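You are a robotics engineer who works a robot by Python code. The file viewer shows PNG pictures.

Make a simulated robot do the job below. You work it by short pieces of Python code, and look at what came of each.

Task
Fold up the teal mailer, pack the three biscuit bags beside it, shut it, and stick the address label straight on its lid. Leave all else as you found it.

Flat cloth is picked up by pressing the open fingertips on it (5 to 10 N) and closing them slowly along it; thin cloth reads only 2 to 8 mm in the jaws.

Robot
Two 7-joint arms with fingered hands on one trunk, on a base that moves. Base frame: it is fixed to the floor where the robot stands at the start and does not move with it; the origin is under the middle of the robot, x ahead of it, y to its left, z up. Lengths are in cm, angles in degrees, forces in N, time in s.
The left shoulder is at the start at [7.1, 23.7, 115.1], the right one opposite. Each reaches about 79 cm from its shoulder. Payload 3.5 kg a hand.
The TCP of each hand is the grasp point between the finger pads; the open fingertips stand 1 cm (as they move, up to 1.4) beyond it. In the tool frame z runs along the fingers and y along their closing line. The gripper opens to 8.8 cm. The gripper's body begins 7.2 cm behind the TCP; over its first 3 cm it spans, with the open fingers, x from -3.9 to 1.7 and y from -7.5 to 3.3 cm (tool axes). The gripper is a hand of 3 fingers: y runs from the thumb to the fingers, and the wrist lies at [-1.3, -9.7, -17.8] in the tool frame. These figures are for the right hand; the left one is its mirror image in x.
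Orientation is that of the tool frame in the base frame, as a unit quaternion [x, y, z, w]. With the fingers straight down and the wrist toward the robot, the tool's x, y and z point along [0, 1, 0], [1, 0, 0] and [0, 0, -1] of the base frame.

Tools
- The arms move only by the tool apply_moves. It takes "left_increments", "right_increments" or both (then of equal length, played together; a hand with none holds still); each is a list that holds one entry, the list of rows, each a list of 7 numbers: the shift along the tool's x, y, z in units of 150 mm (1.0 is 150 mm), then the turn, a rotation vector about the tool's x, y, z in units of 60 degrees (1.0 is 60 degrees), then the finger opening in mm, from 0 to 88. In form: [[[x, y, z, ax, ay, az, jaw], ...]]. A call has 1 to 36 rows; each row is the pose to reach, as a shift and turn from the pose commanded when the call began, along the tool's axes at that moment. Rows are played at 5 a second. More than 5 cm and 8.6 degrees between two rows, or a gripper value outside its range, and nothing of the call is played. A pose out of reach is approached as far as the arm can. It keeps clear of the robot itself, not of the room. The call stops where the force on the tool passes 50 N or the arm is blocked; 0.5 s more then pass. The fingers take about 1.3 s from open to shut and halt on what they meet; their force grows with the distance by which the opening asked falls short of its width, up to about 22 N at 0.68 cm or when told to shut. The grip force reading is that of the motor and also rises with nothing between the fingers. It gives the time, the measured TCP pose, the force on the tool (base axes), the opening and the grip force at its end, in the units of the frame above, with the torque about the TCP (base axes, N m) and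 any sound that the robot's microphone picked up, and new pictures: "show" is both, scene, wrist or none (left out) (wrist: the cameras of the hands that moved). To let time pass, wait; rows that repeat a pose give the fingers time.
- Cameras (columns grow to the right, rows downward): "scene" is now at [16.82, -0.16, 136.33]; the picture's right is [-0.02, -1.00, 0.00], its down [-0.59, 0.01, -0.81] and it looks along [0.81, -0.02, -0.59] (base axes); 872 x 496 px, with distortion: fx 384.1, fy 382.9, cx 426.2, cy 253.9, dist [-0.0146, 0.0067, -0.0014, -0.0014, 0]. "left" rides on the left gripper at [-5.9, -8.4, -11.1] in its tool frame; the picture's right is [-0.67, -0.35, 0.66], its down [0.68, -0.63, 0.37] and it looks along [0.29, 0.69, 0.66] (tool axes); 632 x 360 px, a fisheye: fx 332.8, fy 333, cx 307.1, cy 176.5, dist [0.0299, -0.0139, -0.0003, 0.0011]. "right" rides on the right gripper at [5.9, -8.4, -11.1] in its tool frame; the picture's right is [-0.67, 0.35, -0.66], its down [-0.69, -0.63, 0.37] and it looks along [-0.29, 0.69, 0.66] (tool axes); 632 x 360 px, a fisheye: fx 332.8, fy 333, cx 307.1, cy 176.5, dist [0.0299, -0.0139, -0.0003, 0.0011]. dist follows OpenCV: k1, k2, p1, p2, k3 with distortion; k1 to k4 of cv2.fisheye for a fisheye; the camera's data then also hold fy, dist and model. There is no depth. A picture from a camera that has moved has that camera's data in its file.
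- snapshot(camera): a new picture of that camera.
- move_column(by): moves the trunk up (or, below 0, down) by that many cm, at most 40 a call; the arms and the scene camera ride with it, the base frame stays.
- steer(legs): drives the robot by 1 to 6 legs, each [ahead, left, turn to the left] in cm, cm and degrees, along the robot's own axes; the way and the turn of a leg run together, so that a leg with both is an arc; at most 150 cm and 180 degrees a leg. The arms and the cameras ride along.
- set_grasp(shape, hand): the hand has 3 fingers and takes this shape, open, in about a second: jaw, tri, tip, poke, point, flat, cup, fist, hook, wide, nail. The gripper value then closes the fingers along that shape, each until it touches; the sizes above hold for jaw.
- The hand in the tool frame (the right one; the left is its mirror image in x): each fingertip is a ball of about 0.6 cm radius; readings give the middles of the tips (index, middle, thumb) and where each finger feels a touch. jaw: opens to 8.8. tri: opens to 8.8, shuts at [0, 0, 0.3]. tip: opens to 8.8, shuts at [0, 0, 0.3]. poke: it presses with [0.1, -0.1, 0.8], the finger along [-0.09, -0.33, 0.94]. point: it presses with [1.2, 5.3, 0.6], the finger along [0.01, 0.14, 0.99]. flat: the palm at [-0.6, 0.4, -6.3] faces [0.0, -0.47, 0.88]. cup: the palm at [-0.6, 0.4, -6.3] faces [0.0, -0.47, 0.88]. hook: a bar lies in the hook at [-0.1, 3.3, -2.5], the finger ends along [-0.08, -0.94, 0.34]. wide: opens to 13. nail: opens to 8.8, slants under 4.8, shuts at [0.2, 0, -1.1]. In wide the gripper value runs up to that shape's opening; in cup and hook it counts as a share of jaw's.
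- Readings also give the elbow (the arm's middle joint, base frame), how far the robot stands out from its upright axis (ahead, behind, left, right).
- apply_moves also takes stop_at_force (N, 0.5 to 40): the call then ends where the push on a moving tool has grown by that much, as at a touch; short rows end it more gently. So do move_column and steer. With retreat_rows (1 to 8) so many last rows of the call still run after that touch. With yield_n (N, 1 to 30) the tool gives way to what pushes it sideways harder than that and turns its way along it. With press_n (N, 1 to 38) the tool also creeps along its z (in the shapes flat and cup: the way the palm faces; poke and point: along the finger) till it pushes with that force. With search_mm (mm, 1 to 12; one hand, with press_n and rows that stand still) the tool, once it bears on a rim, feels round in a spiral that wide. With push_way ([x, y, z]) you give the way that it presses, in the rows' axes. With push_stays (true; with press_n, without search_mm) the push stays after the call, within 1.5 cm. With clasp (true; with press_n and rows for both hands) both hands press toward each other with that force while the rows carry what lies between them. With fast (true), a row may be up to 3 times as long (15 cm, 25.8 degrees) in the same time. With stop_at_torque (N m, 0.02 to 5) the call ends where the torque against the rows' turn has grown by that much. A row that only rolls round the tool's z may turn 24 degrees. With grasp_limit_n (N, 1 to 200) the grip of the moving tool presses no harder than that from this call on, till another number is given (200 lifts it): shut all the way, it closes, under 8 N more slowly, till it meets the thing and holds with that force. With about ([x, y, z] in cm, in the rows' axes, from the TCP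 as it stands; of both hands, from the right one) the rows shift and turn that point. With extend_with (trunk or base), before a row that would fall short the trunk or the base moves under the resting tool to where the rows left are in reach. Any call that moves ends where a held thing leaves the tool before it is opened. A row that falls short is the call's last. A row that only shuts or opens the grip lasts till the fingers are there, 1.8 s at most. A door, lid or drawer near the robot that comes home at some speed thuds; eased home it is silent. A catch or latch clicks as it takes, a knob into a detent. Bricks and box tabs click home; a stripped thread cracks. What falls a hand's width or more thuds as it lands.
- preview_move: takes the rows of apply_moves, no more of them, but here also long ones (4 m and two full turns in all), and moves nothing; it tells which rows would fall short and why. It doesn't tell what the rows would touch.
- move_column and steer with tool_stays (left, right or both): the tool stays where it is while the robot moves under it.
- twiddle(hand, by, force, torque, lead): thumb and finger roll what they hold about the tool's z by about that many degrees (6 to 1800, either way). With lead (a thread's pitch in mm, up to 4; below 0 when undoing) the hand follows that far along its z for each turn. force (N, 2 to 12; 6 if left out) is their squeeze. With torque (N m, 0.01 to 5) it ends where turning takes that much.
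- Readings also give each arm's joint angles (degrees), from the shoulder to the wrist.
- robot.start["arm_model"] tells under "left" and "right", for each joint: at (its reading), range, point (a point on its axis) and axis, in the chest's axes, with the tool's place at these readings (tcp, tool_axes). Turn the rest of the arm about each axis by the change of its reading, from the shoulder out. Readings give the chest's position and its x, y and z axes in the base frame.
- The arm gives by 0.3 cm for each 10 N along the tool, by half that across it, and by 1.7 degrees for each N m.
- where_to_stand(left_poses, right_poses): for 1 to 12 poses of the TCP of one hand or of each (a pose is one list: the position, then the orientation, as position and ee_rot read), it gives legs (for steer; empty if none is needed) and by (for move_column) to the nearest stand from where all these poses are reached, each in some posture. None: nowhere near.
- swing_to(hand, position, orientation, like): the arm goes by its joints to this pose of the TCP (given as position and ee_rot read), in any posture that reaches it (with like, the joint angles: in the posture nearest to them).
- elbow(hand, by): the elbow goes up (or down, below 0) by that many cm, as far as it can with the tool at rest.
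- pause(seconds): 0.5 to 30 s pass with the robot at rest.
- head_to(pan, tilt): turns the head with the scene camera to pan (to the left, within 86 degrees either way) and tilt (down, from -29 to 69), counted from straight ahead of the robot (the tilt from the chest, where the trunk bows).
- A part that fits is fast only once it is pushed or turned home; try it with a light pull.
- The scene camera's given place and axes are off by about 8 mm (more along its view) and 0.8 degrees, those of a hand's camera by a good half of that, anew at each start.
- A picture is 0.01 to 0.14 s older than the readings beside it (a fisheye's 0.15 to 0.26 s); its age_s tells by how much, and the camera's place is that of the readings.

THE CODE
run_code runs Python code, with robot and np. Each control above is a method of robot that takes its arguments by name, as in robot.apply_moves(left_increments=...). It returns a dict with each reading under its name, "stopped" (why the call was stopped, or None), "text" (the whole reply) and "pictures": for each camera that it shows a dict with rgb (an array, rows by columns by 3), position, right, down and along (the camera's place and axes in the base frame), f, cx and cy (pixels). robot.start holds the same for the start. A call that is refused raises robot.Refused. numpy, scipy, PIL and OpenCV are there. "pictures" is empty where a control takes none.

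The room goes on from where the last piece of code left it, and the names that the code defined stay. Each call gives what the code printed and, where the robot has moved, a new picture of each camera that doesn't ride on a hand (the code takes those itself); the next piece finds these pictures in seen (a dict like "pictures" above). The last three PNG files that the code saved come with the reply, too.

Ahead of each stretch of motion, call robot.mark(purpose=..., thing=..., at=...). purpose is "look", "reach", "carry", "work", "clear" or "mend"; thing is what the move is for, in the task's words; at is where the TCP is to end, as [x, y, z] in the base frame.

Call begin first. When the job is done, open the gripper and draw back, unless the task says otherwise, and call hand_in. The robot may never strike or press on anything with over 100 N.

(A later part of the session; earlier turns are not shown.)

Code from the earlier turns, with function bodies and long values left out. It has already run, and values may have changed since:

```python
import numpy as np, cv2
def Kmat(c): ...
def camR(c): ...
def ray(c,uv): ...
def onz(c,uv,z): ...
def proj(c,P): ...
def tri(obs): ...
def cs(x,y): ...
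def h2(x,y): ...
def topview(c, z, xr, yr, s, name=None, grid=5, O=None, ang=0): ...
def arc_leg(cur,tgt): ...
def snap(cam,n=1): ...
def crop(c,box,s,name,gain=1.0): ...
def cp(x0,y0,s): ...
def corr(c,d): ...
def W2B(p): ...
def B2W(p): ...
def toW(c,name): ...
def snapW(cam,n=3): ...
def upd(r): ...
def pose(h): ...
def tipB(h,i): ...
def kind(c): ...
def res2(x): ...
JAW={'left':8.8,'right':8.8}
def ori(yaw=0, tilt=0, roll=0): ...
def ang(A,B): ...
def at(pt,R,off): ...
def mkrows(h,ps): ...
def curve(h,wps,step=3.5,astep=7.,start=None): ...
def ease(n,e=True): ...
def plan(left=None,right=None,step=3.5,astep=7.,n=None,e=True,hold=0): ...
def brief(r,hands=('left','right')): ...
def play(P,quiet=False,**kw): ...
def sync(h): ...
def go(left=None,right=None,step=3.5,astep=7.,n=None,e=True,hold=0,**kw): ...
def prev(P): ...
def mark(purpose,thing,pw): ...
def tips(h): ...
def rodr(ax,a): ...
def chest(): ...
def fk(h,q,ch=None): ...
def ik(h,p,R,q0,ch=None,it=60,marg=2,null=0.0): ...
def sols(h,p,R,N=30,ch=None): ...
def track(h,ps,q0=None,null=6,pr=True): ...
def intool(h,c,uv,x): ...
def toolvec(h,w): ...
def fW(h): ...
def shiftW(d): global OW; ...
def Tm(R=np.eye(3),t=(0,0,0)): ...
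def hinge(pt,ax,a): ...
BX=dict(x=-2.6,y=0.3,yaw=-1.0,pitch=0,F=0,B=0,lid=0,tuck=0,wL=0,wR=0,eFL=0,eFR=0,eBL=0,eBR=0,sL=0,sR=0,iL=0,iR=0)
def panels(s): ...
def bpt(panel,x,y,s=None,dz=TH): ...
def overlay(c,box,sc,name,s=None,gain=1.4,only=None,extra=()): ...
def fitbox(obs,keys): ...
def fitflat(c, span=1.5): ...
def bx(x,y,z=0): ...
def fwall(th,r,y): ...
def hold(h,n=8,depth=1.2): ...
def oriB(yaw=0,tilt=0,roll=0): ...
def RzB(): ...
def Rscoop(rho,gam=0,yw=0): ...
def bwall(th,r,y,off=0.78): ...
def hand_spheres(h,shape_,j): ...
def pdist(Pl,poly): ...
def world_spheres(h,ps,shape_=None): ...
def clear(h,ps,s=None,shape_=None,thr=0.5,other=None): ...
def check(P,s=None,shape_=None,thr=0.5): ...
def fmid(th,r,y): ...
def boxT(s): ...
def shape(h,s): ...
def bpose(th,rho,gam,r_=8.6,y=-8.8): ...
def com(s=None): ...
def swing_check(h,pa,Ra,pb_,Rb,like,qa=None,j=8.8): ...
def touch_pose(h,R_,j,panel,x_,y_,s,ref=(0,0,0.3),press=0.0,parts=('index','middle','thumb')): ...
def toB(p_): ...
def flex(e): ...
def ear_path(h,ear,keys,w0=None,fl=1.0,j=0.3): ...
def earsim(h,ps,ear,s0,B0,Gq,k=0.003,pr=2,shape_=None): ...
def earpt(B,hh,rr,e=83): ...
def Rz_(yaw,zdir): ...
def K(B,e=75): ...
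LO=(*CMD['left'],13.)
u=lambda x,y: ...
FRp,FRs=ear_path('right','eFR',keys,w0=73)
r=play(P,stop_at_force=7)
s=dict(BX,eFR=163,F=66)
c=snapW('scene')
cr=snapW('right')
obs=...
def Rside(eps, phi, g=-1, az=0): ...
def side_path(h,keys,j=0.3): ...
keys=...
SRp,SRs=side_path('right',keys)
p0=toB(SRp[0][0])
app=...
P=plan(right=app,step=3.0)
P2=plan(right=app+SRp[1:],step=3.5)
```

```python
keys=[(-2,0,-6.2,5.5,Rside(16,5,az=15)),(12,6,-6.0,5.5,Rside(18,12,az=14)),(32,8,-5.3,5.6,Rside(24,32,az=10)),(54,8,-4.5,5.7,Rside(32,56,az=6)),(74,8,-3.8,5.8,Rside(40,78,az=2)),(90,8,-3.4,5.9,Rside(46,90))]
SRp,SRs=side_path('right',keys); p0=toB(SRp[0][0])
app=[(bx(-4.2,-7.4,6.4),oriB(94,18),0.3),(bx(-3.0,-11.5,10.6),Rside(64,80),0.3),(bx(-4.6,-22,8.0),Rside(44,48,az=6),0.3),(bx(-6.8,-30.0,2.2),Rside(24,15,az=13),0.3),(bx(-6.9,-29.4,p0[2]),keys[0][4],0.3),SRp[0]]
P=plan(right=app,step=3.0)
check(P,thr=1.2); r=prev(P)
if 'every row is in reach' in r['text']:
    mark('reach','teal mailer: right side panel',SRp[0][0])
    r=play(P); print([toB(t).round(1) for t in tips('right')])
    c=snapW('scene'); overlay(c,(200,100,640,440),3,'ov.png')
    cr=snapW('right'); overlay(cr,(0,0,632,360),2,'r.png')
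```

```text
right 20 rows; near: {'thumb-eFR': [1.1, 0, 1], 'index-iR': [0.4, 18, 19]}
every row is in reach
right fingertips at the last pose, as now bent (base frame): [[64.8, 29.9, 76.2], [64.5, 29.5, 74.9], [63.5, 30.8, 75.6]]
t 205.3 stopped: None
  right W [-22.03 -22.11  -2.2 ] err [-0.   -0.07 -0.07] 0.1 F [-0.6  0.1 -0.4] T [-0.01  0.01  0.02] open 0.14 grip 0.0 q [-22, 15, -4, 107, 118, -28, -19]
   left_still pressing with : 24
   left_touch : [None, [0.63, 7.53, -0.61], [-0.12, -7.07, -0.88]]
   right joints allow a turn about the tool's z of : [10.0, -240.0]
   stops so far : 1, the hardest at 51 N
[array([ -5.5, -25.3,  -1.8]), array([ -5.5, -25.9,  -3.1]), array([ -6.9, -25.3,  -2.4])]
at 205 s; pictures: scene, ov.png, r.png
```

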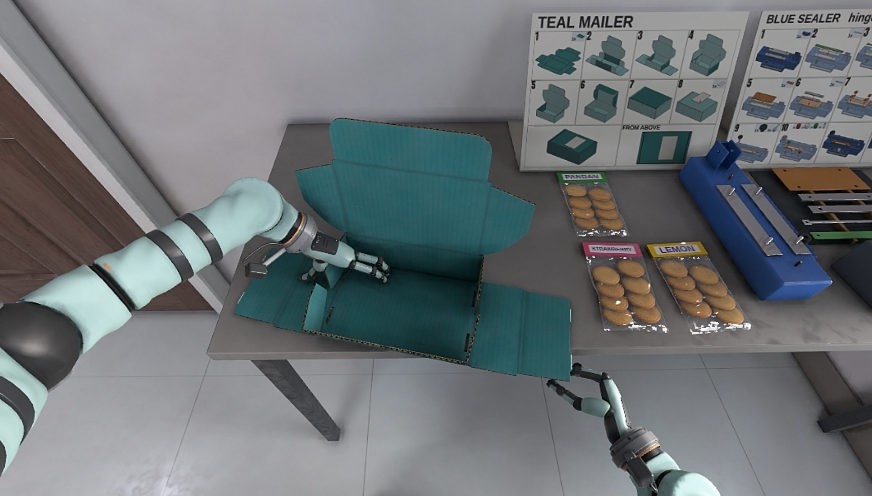

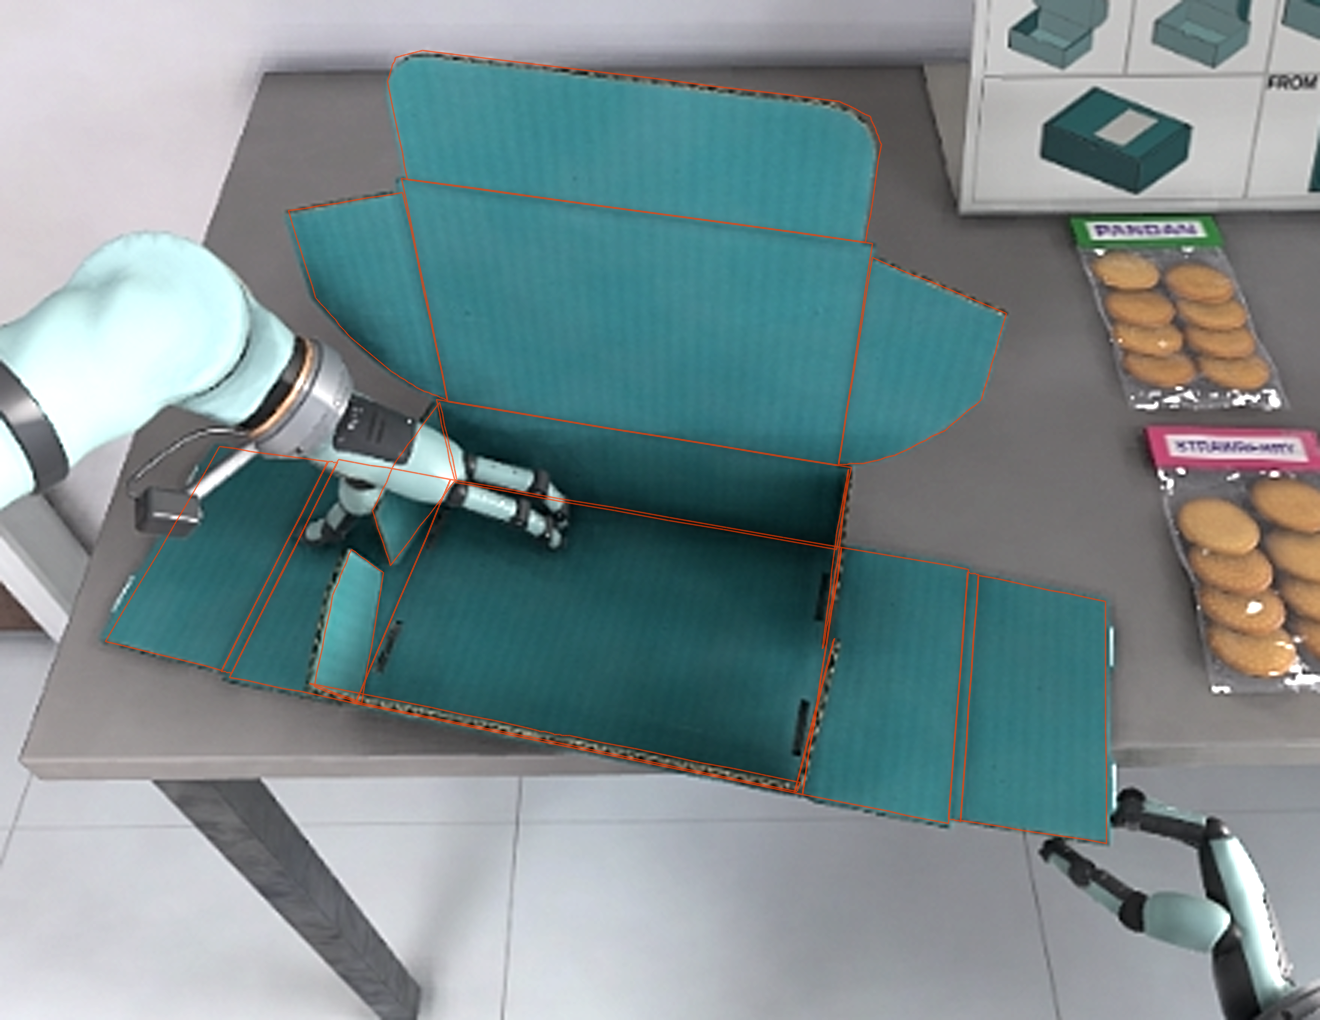

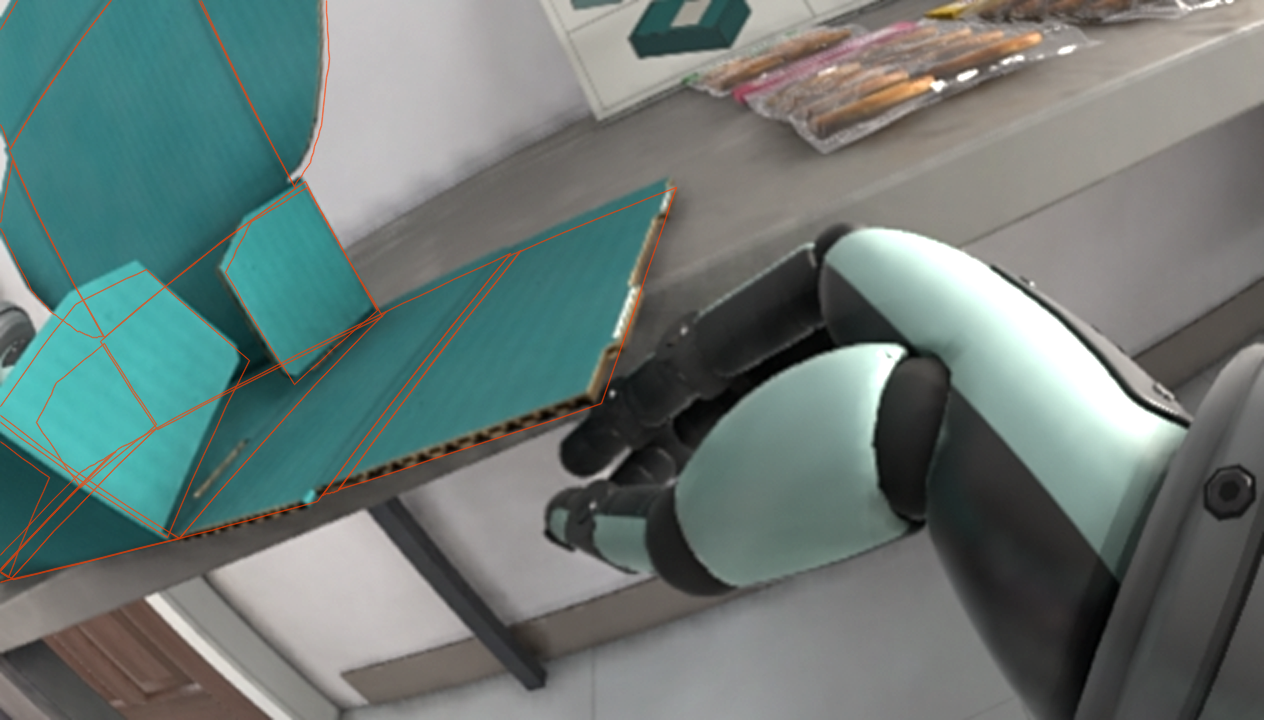

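```python
BX.update(F=69,eFR=84)
mark('work','teal mailer: raise the right side wall',SRp[-1][0])
P=plan(right=SRp[1:4],step=2.0)
r=play(P); brief(r,['left'])
s=SRs[3]
c=snapW('scene'); overlay(c,(200,100,640,440),3,'ov.png',s)
cr=snapW('right'); overlay(cr,(0,0,632,360),2,'r.png',s)
```

```text
t 208.5 stopped: None
  right W [-19.36 -17.92  11.02] err [-0.11 -0.18 -0.04] 0.5 F [ 0.1 -0.9 -1.2] T [-0.01 -0.03 -0.01] open 0.22 grip 0.0 q [-9, 28, -1, 121, 117, -47, -33]
   left_still pressing with : 24
   left_touch : [None, [0.71, 7.46, -0.59], [-0.21, -7.12, -0.86]]
   right_touch : [[1.04, 1.28, 0.47], None, None]
   right joints allow a turn about the tool's z of : [20.0, -230.0]
   stops so far : 1, the hardest at 51 N
t 208.5 stopped: None
  left W [-4.61 11.7  -0.38] err [-0.01 -0.16  0.56] 0.3 F [-3.5 -1.8 22.2] T [ 0.35 -0.51 -0.15] open 12.99 grip 0.1 q [55, 42, -53, 71, 119, -73, -48]
   left_still pressing with : 24
   left_touch : [None, [0.71, 7.46, -0.59], [-0.21, -7.12, -0.86]]
   right_touch : [[1.04, 1.28, 0.47], None, None]
   right joints allow a turn about the tool's z of : [20.0, -230.0]
   stops so far : 1, the hardest at 51 N
at 209 s; pictures: scene, ov.png, r.png
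```

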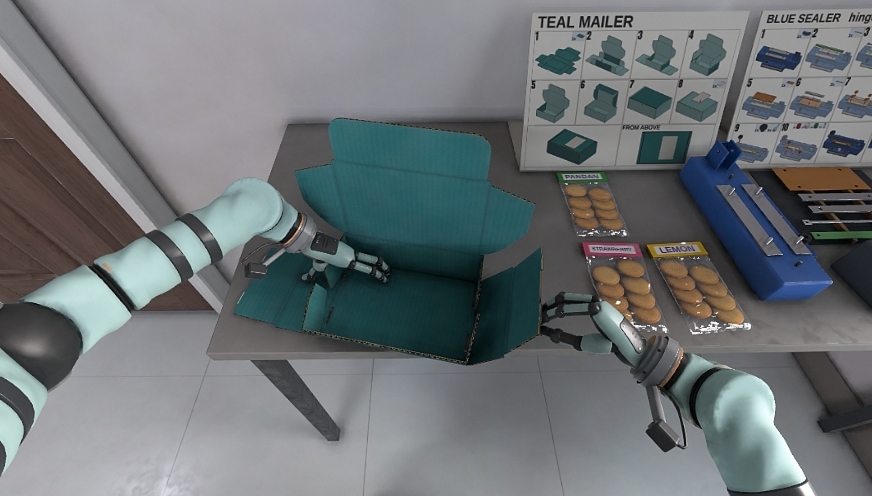

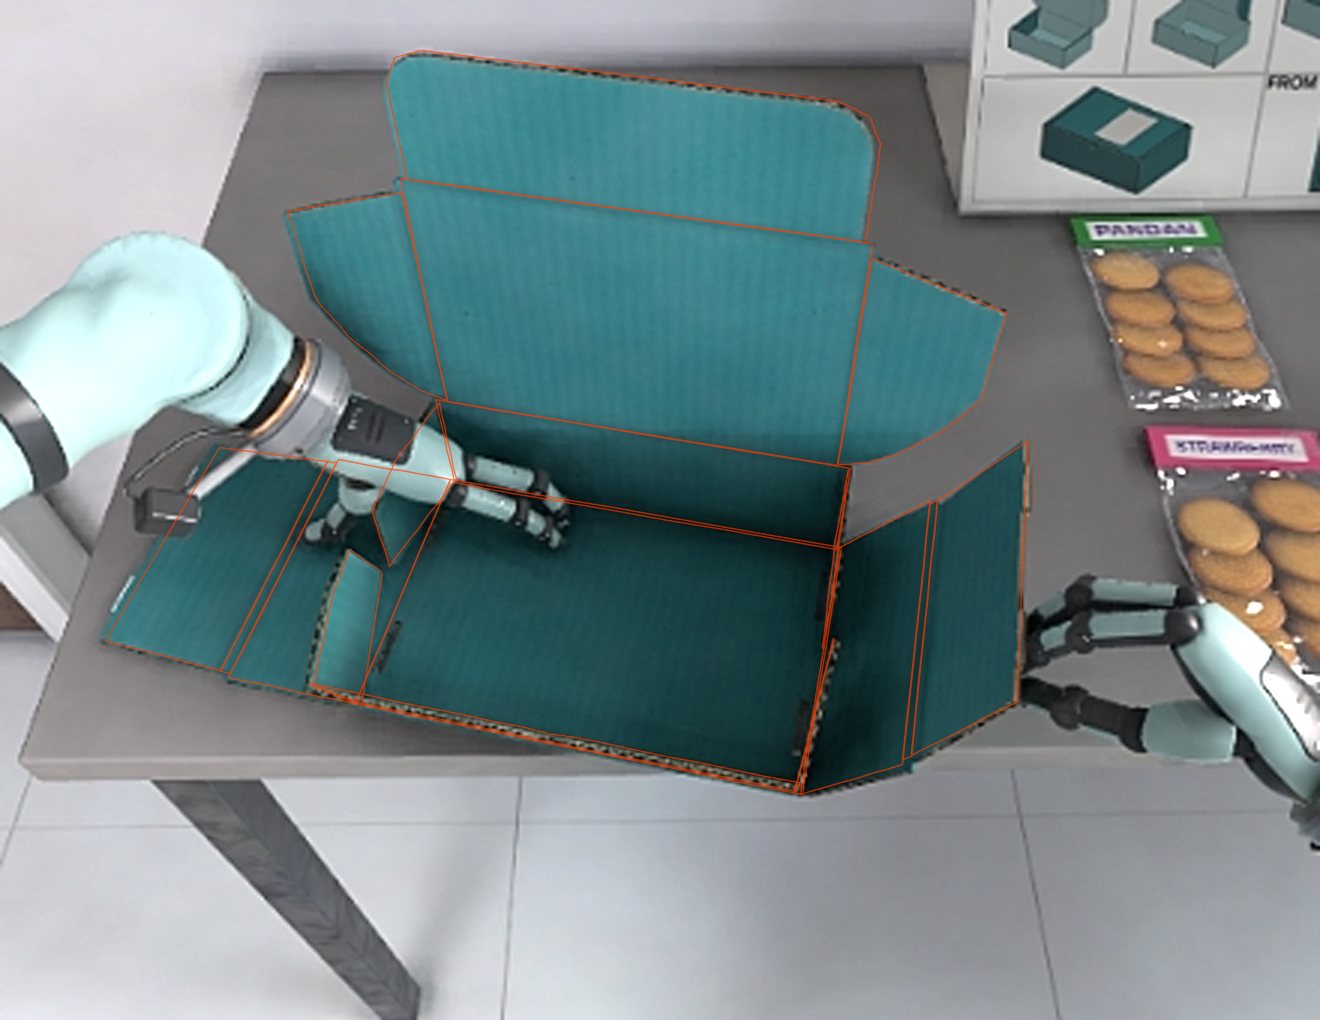

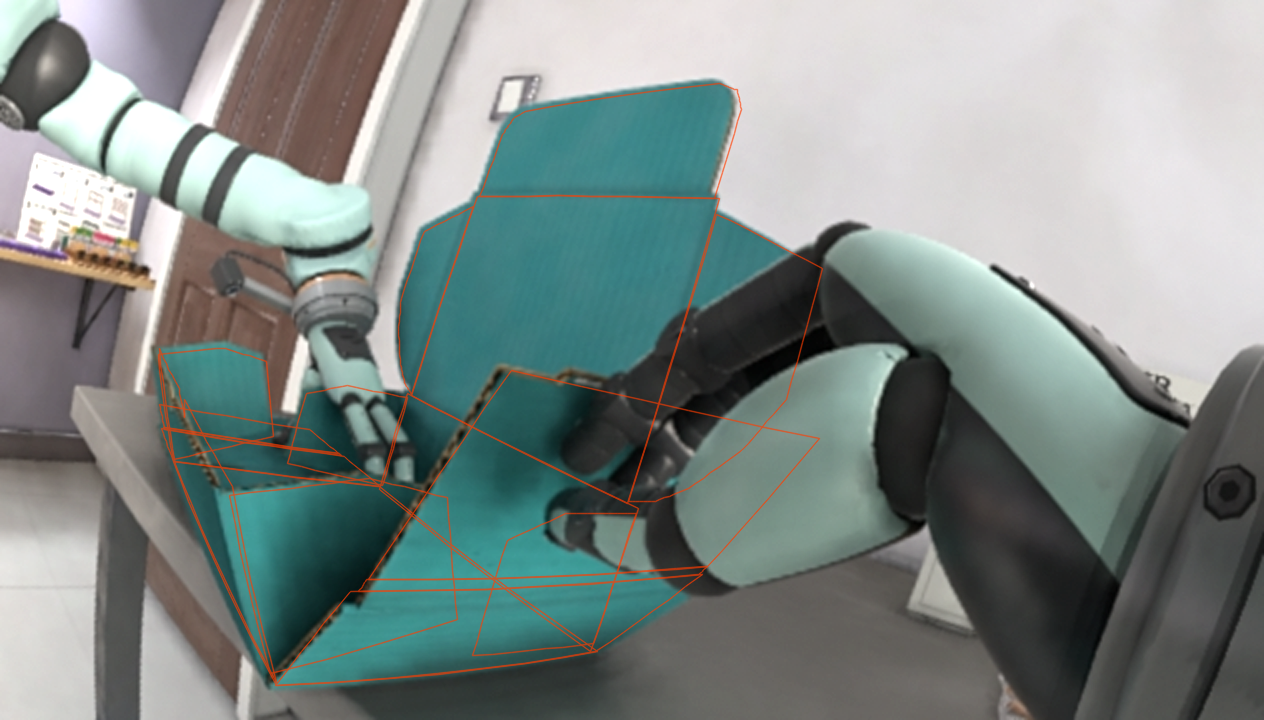

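```python
keys=[(74,8,-3.8,5.8,Rside(40,78,az=2)),(90,8,-3.4,6.0,Rside(46,90)),(92,25,-3.2,6.0,Rside(52,90)),(92,48,-3.0,6.0,Rside(58,90))]
SRp,SRs=side_path('right',keys); print([toB(p_[0]).round(1) for p_ in SRp])
P=plan(right=SRp,step=1.5); prev(P)
r=play(P,stop_at_force=9); brief(r,['left'])
s=SRs[-1]
c=snapW('scene'); overlay(c,(200,100,640,440),3,'ov.png',s)
cr=snapW('right'); overlay(cr,(0,0,632,360),2,'r.png',s)
cl=snapW('left'); overlay(cl,(0,0,632,360),2,'l.png',s)
```

```text
[array([ -3.8, -16.4,  13.5]), array([ -3.4, -12.5,  14.3]), array([ -3.2, -10. ,  14. ]), array([-3. , -7.6, 12.7])]
every row is in reach
right fingertips at the last pose, as now bent (base frame): [[76.1, 44.5, 90.8], [77.4, 43.8, 90.8], [75.9, 43.2, 90.0]]
t 214.7 stopped: None
  right W [-14.61  -5.25  12.61] err [ 0.23 -0.06 -0.09] 0.5 F [-1.4 -1.9  0.6] T [-0.02 -0.02  0.  ] open 0.28 grip 0.0 q [29, 34, -25, 114, 99, -63, -22]
   left_still pressing with : 24
   left_touch : [None, [0.75, 7.51, -0.58], [-0.11, -7.07, -0.99]]
   right_touch : [[0.95, 0.99, 1.01], [-0.59, 0.57, 1.03], None]
   right joints allow a turn about the tool's z of : [90.0, -230.0]
   stops so far : 1, the hardest at 51 N
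t 214.7 stopped: None
  left W [-4.59 11.62 -0.48] err [ 0.02 -0.23  0.46] 0.4 F [-2.5 -0.2 23.3] T [ 0.29 -0.5  -0.09] open 12.98 grip 0.1 q [55, 42, -53, 71, 119, -73, -48]
   left_still pressing with : 24
   left_touch : [None, [0.75, 7.51, -0.58], [-0.11, -7.07, -0.99]]
   right_touch : [[0.95, 0.99, 1.01], [-0.59, 0.57, 1.03], None]
   right joints allow a turn about the tool's z of : [90.0, -230.0]
   stops so far : 1, the hardest at 51 N
at 215 s; pictures: scene, ov.png, r.png, l.png
```

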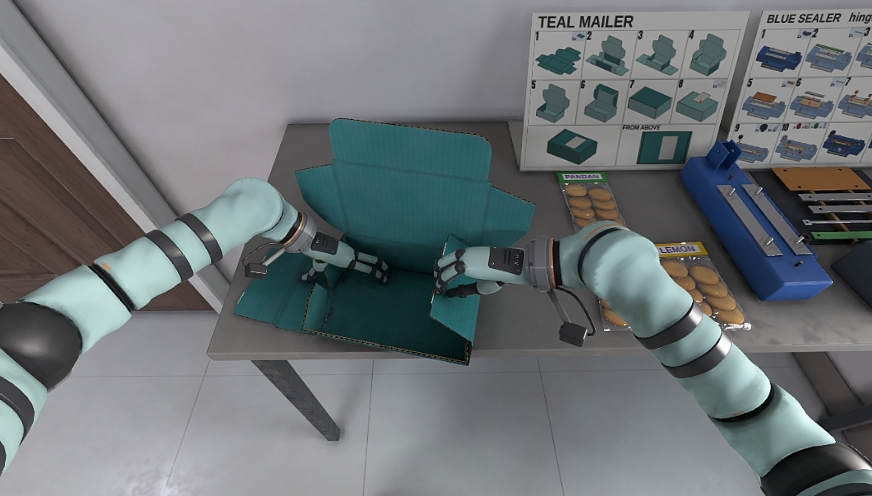

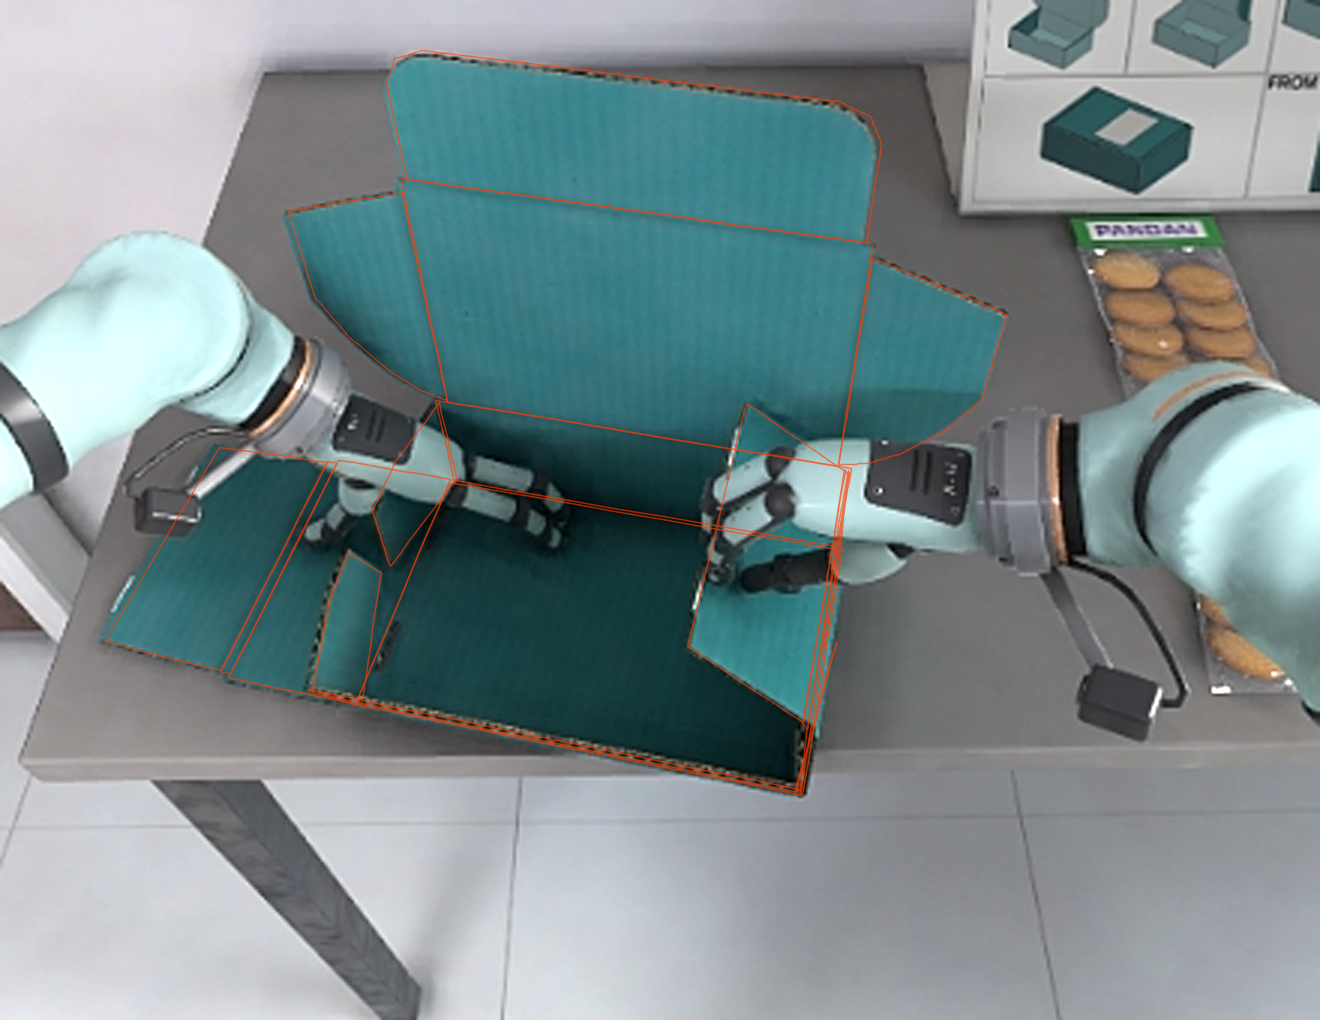

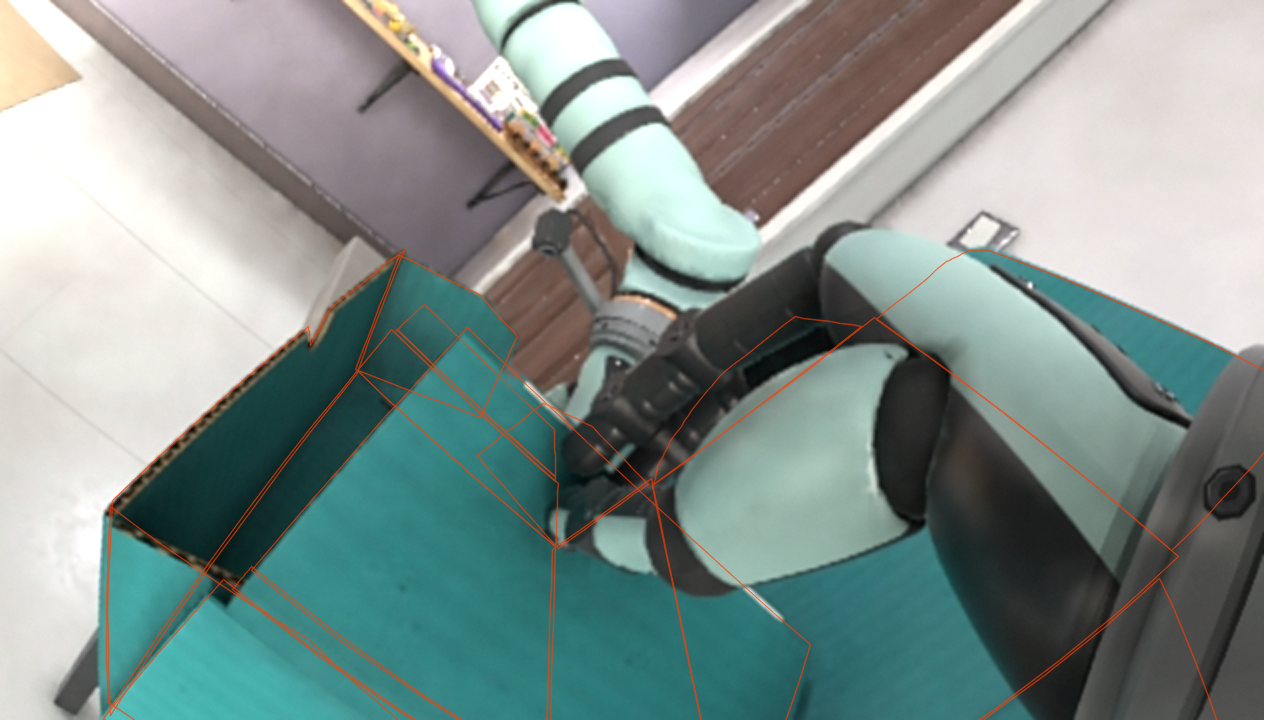

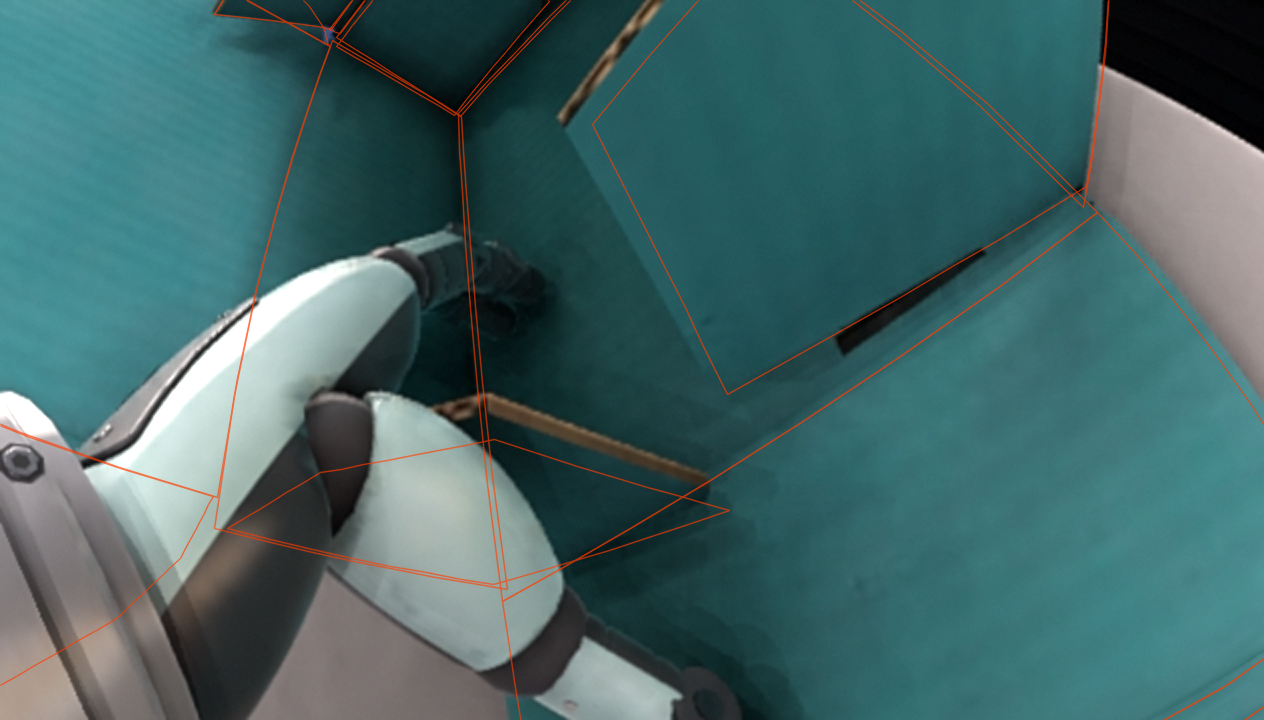

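```python
def roll_pose(h,io,d,Ty,Tz,x_=-3.0,sg=90):
    n_='R' if h=='right' else 'L'; g=-1 if h=='right' else 1
    s=dict(BX); s['s'+n_]=sg; s['i'+n_]=io
    Fp=toB(bpt('i'+n_,x_,g*(19.9+d),s,-0.62)); Tp=np.array([x_,g*Ty,Tz]); v=Fp-Tp; L=np.hypot(v[1],v[2])
    R_=oriB(-g*90,np.degrees(np.arctan2(v[2],-g*v[1]))); j=L-1.25
    return (at(bx(*((Fp+Tp)/2)),R_,(0,0,0.22)),R_,j),s
keys=[(52,5.6,14.6,8.2),(70,5.4,13.8,6.6),(90,5.3,13.0,5.6),(110,5.3,12.85,4.7),(130,5.2,12.85,3.9),(150,5.0,12.85,3.2),(165,4.9,12.85,2.9),(178,4.8,12.85,2.8)]
RR=[roll_pose('right',*k) for k in keys]
for p_,s_ in RR: print(s_['iR'],toB(p_[0]).round(1),round(p_[2],1),(RzB().T@p_[1][:,2]).round(2),{f'{a}-{b}':v for (a,b),v in clear('right',p_,s_,thr=0.6,other=LO).items()})
P=plan(right=[r_[0] for r_ in RR[:5]],step=1.0,astep=5); print(len(P['right']),[round(p_[2],1) for p_ in P['right']]); prev(P); track('right',P['right'])
```

```text
52 [ -3.  -11.3  10.3] 6.6 [-0.    0.49 -0.87] {'index-iR': 0.0, 'middle-iR': -0.1}
70 [ -3.  -10.4   8.7] 6.7 [-0.    0.49 -0.87] {'index-iR': 0.0, 'middle-iR': -0.1}
90 [-3.  -9.7  7.3] 6.1 [-0.    0.41 -0.91] {'thumb-eFR': -0.2, 'thumb-sR': 0.2, 'index-iR': -0.0, 'middle-iR': -0.1}
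110 [-3.  -9.6  5.9] 5.6 [-0.    0.29 -0.96] {'thumb-eFR': -0.3, 'thumb-sR': 0.0, 'thumb-pR': 0.5, 'index-iR': -0.0, 'middle-iR': -0.1}
130 [ -3.  -10.    4.6] 4.7 [-0.    0.17 -0.99] {'thumb-eFR': -0.3, 'thenar-eFR': 0.5, 'thumb-sR': 0.0, 'thumb-pR': 0.5, 'index-iR': -0.0, 'middle-iR': -0.1}
150 [ -3.  -10.6   3.6] 3.3 [-0.    0.09 -1.  ] {'thumb-eFR': -0.3, 'thenar-eFR': -0.0, 'thumb-sR': 0.0, 'thenar-sR': 0.5, 'thenar-pR': 0.5, 'index-iR': -0.0, 'middle-iR': -0.1}
165 [ -3.  -11.1   3.2] 2.2 [-0.    0.02 -1.  ] {'thumb-eFR': -0.3, 'thenar-eFR': -0.3, 'thumb-sR': 0.0, 'thenar-sR': 0.3, 'thenar-pR': 0.3, 'index-iR': -0.0, 'middle-iR': -0.1}
178 [ -3.  -11.7   3. ] 1.1 [ 0.   -0.06 -1.  ] {'thumb-eFR': -0.3, 'thenar-eFR': -0.4, 'thumb-sR': -0.0, 'thenar-sR': 0.2, 'thenar-pR': 0.2, 'index-iR': -0.0, 'middle-iR': -0.1}
12 [1.3, 3.1, 4.8, 6.0, 6.5, 6.7, 6.7, 6.3, 5.9, 5.6, 5.1, 4.7]
every row is in reach
right fingertips at the last pose, as now bent (base frame): [[75.0, 42.6, 82.4], [76.2, 41.8, 82.4], [74.6, 41.0, 82.1]]
right maxerr 0.0 qend [ 34.  36. -36. 109.  88. -73.  -8.] min [ 25.  35. -36. 109.  88. -73. -27.] max [ 34.  38. -23. 114. 103. -63.  -8.] elbow [-36. -41.  15.]
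at 215 s; pictures: scene
```

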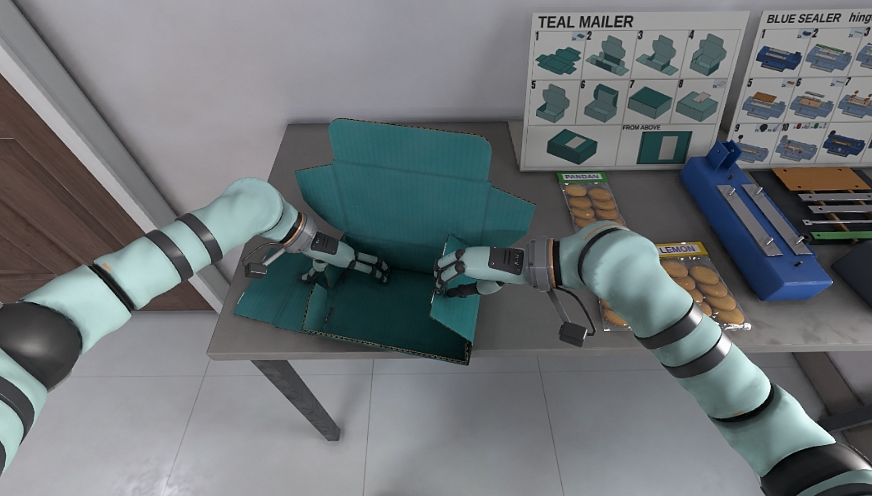

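```python
def quant(P,h):
    j=JAW[h]; out=[]
    for p_,R_,jj in P[h]:
        if abs(jj-j)>=0.33: j=jj
        out.append((p_,R_,j))
    P[h]=out; return P
BX.update(eFR=90,eBR=90,sR=90,iR=50)
P=quant(plan(right=[r_[0] for r_ in RR[:4]],step=0.8,astep=5),'right'); print([round(p_[2],1) for p_ in P['right']])
mark('work','teal mailer: roll the right inner wall over',RR[-1][0][0])
r=play(P,stop_at_force=12); brief(r,['left']); print([toB(t).round(1) for t in tips('right')])
s=dict(BX,iR=110)
c=snapW('scene'); overlay(c,(380,220,560,390),6,'ov.png',s)
cr=snapW('right'); overlay(cr,(0,0,632,360),2,'r.png',s)
cl=snapW('left'); overlay(cl,(0,0,632,360),2,'l.png',s)
```

```text
[1.1, 2.6, 4.0, 5.2, 6.1, 6.5, 6.5, 6.5, 6.5, 6.5, 6.0, 6.0, 5.6]
t 218.9 stopped: stopped in row 12 (right hand): the force on the tool changed by as much as was asked; the commanded pose now lies on the row's line, as far along as the tool got
  right W [-15.21  -7.42   7.63] err [ 0.08 -0.24  1.74] 7.8 F [-0.4 -0.7  2.3] T [ 0.11 -0.06  0.02] open 6.11 grip 0.1 q [27, 36, -27, 112, 96, -66, -22]
   left_still pressing with : 24
   left_touch : [None, [0.86, 7.54, -0.62], [-0.07, -7.19, -0.94]]
   right_touch : [None, [-0.76, 3.65, 1.07], None]
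   right joints allow a turn about the tool's z of : [100.0, -230.0]
   stops so far : 1, the hardest at 51 N
   stopped in row 12 (right hand) : the force on the tool changed by as much as was asked; the commanded pose now lies on the row's line, as far along as the tool got
t 218.9 stopped: stopped in row 12 (right hand): the force on the tool changed by as much as was asked; the commanded pose now lies on the row's line, as far along as the tool got
  left W [-4.6  11.64 -0.47] err [ 0.   -0.22  0.47] 0.6 F [-3.4 -0.9 23.7] T [ 0.23 -0.42 -0.05] open 12.96 grip 0.0 q [55, 42, -53, 71, 119, -73, -48]
   left_still pressing with : 24
   left_touch : [None, [0.86, 7.54, -0.62], [-0.07, -7.19, -0.94]]
   right_touch : [None, [-0.76, 3.65, 1.07], None]
   right joints allow a turn about the tool's z of : [100.0, -230.0]
   stops so far : 1, the hardest at 51 N
   stopped in row 12 (right hand) : the force on the tool changed by as much as was asked; the commanded pose now lies on the row's line, as far along as the tool got
[array([-3.3, -6.4,  8.8]), array([-2. , -6.4,  8.8]), array([ -3. , -13.3,   5.9])]
at 220 s; pictures: scene, ov.png, r.png, l.png
```

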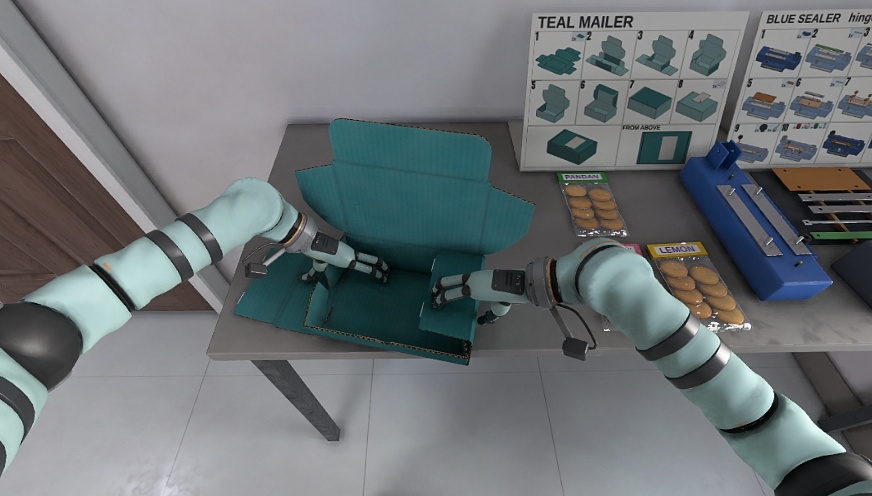

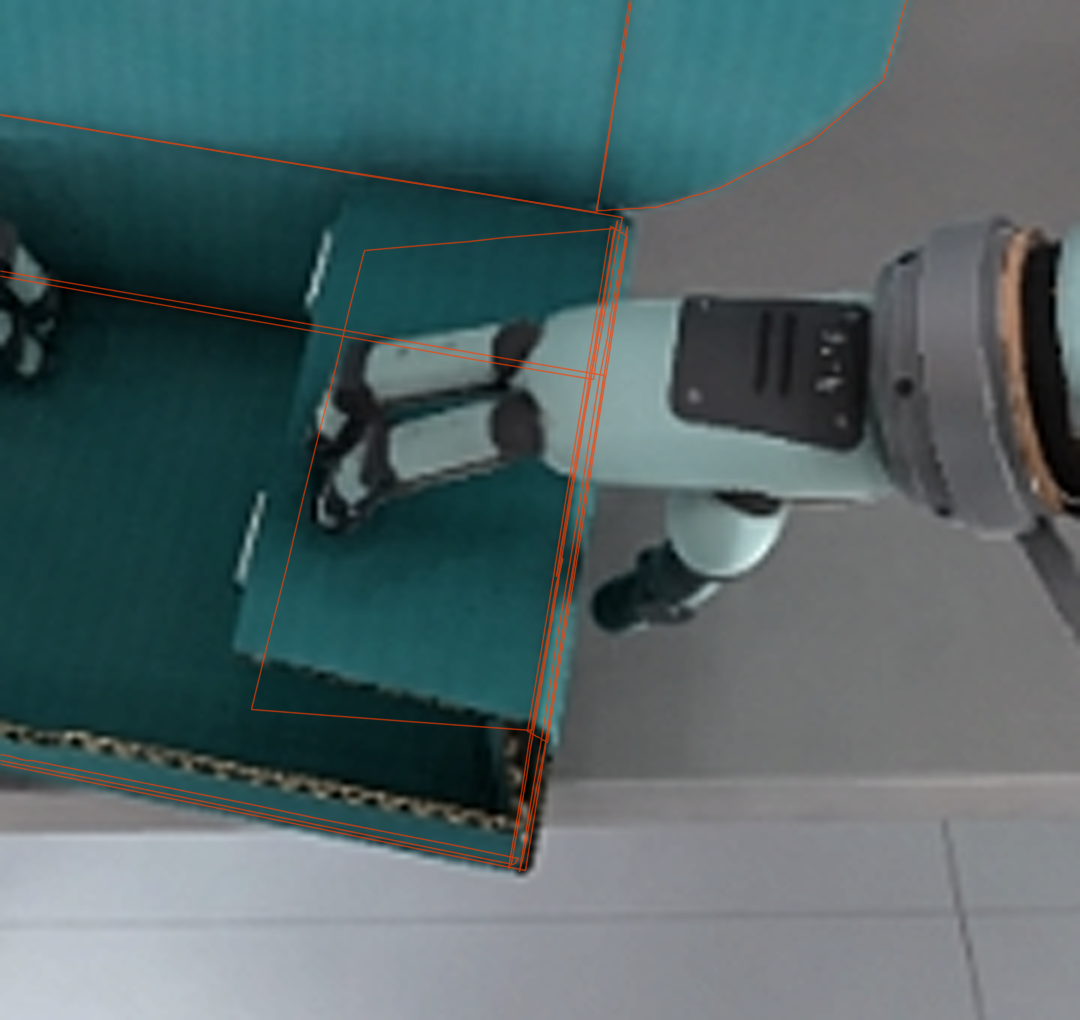

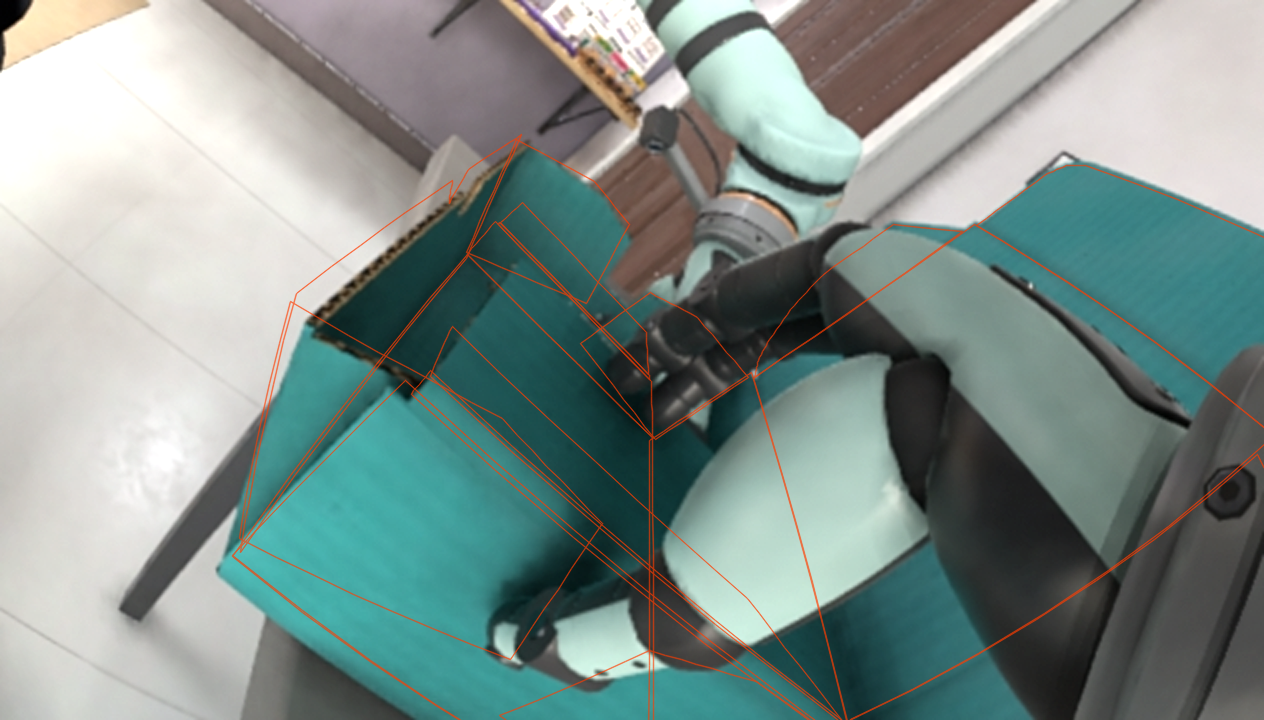

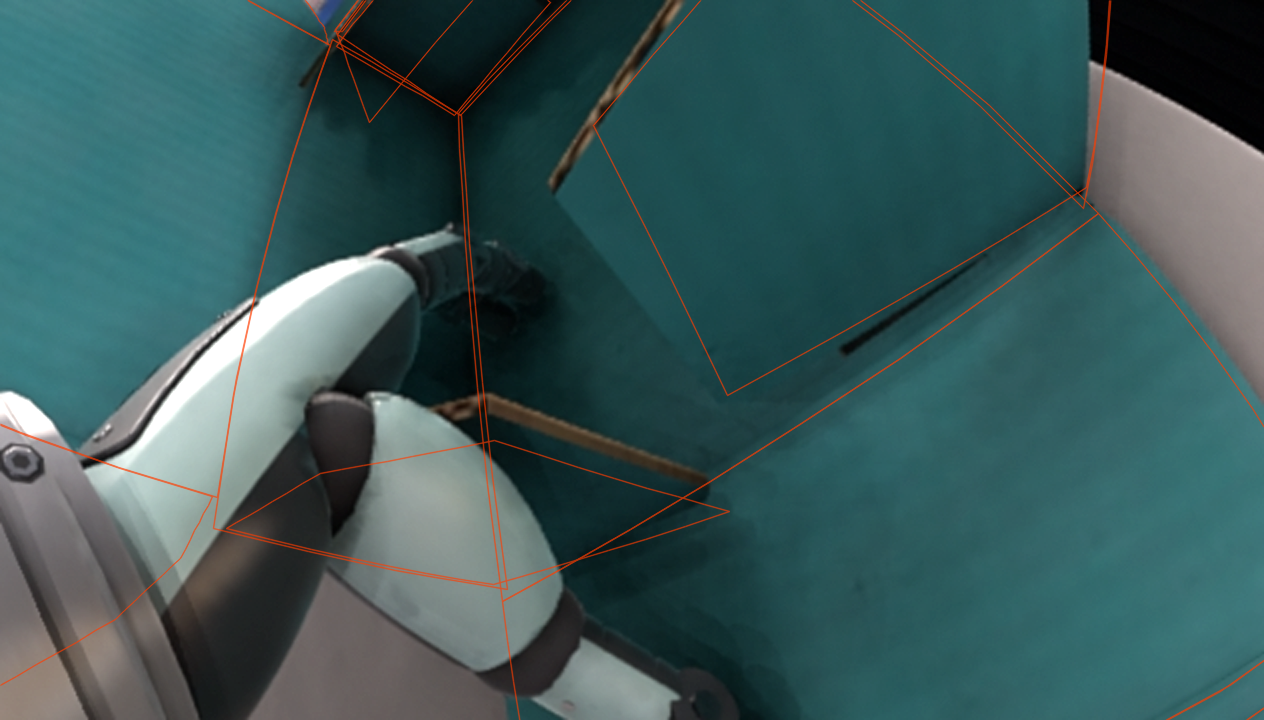

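```python
u6=lambda x,y:(380+(x+.5)/6-.5,220+(y+.5)/6-.5)
obs=[(c,u6(234,648),'iR',-7.05,-27),(c,u6(345,205),'iR',7.05,-27),(c,u6(552,745),'sR',-7.65,-19.3),(c,u6(515,823),'F',-15,-11.7),(cr,(312/2,320/2),'F',-15,-11.7),(cr,(530/2,148/2),'F',-15,11.7)]
fitbox(obs,['F','iR','sR'])
crop(cr,(120,110,280,260),7,'r.png',1.5); overlay(cr,(120,110,280,260),7,'r2.png'); crop(c,(440,310,500,375),14,'ov.png',1.8)
```

```text
{'F': np.float64(73.41), 'iR': np.float64(92.03), 'sR': np.float64(89.81)} res [-0.   2.5  1.1 -1.3 -1.2  0.7  1.2  1.6  4.8 -6.6  0.2 -4.4]
at 220 s; pictures: r.png, r2.png, ov.png
```

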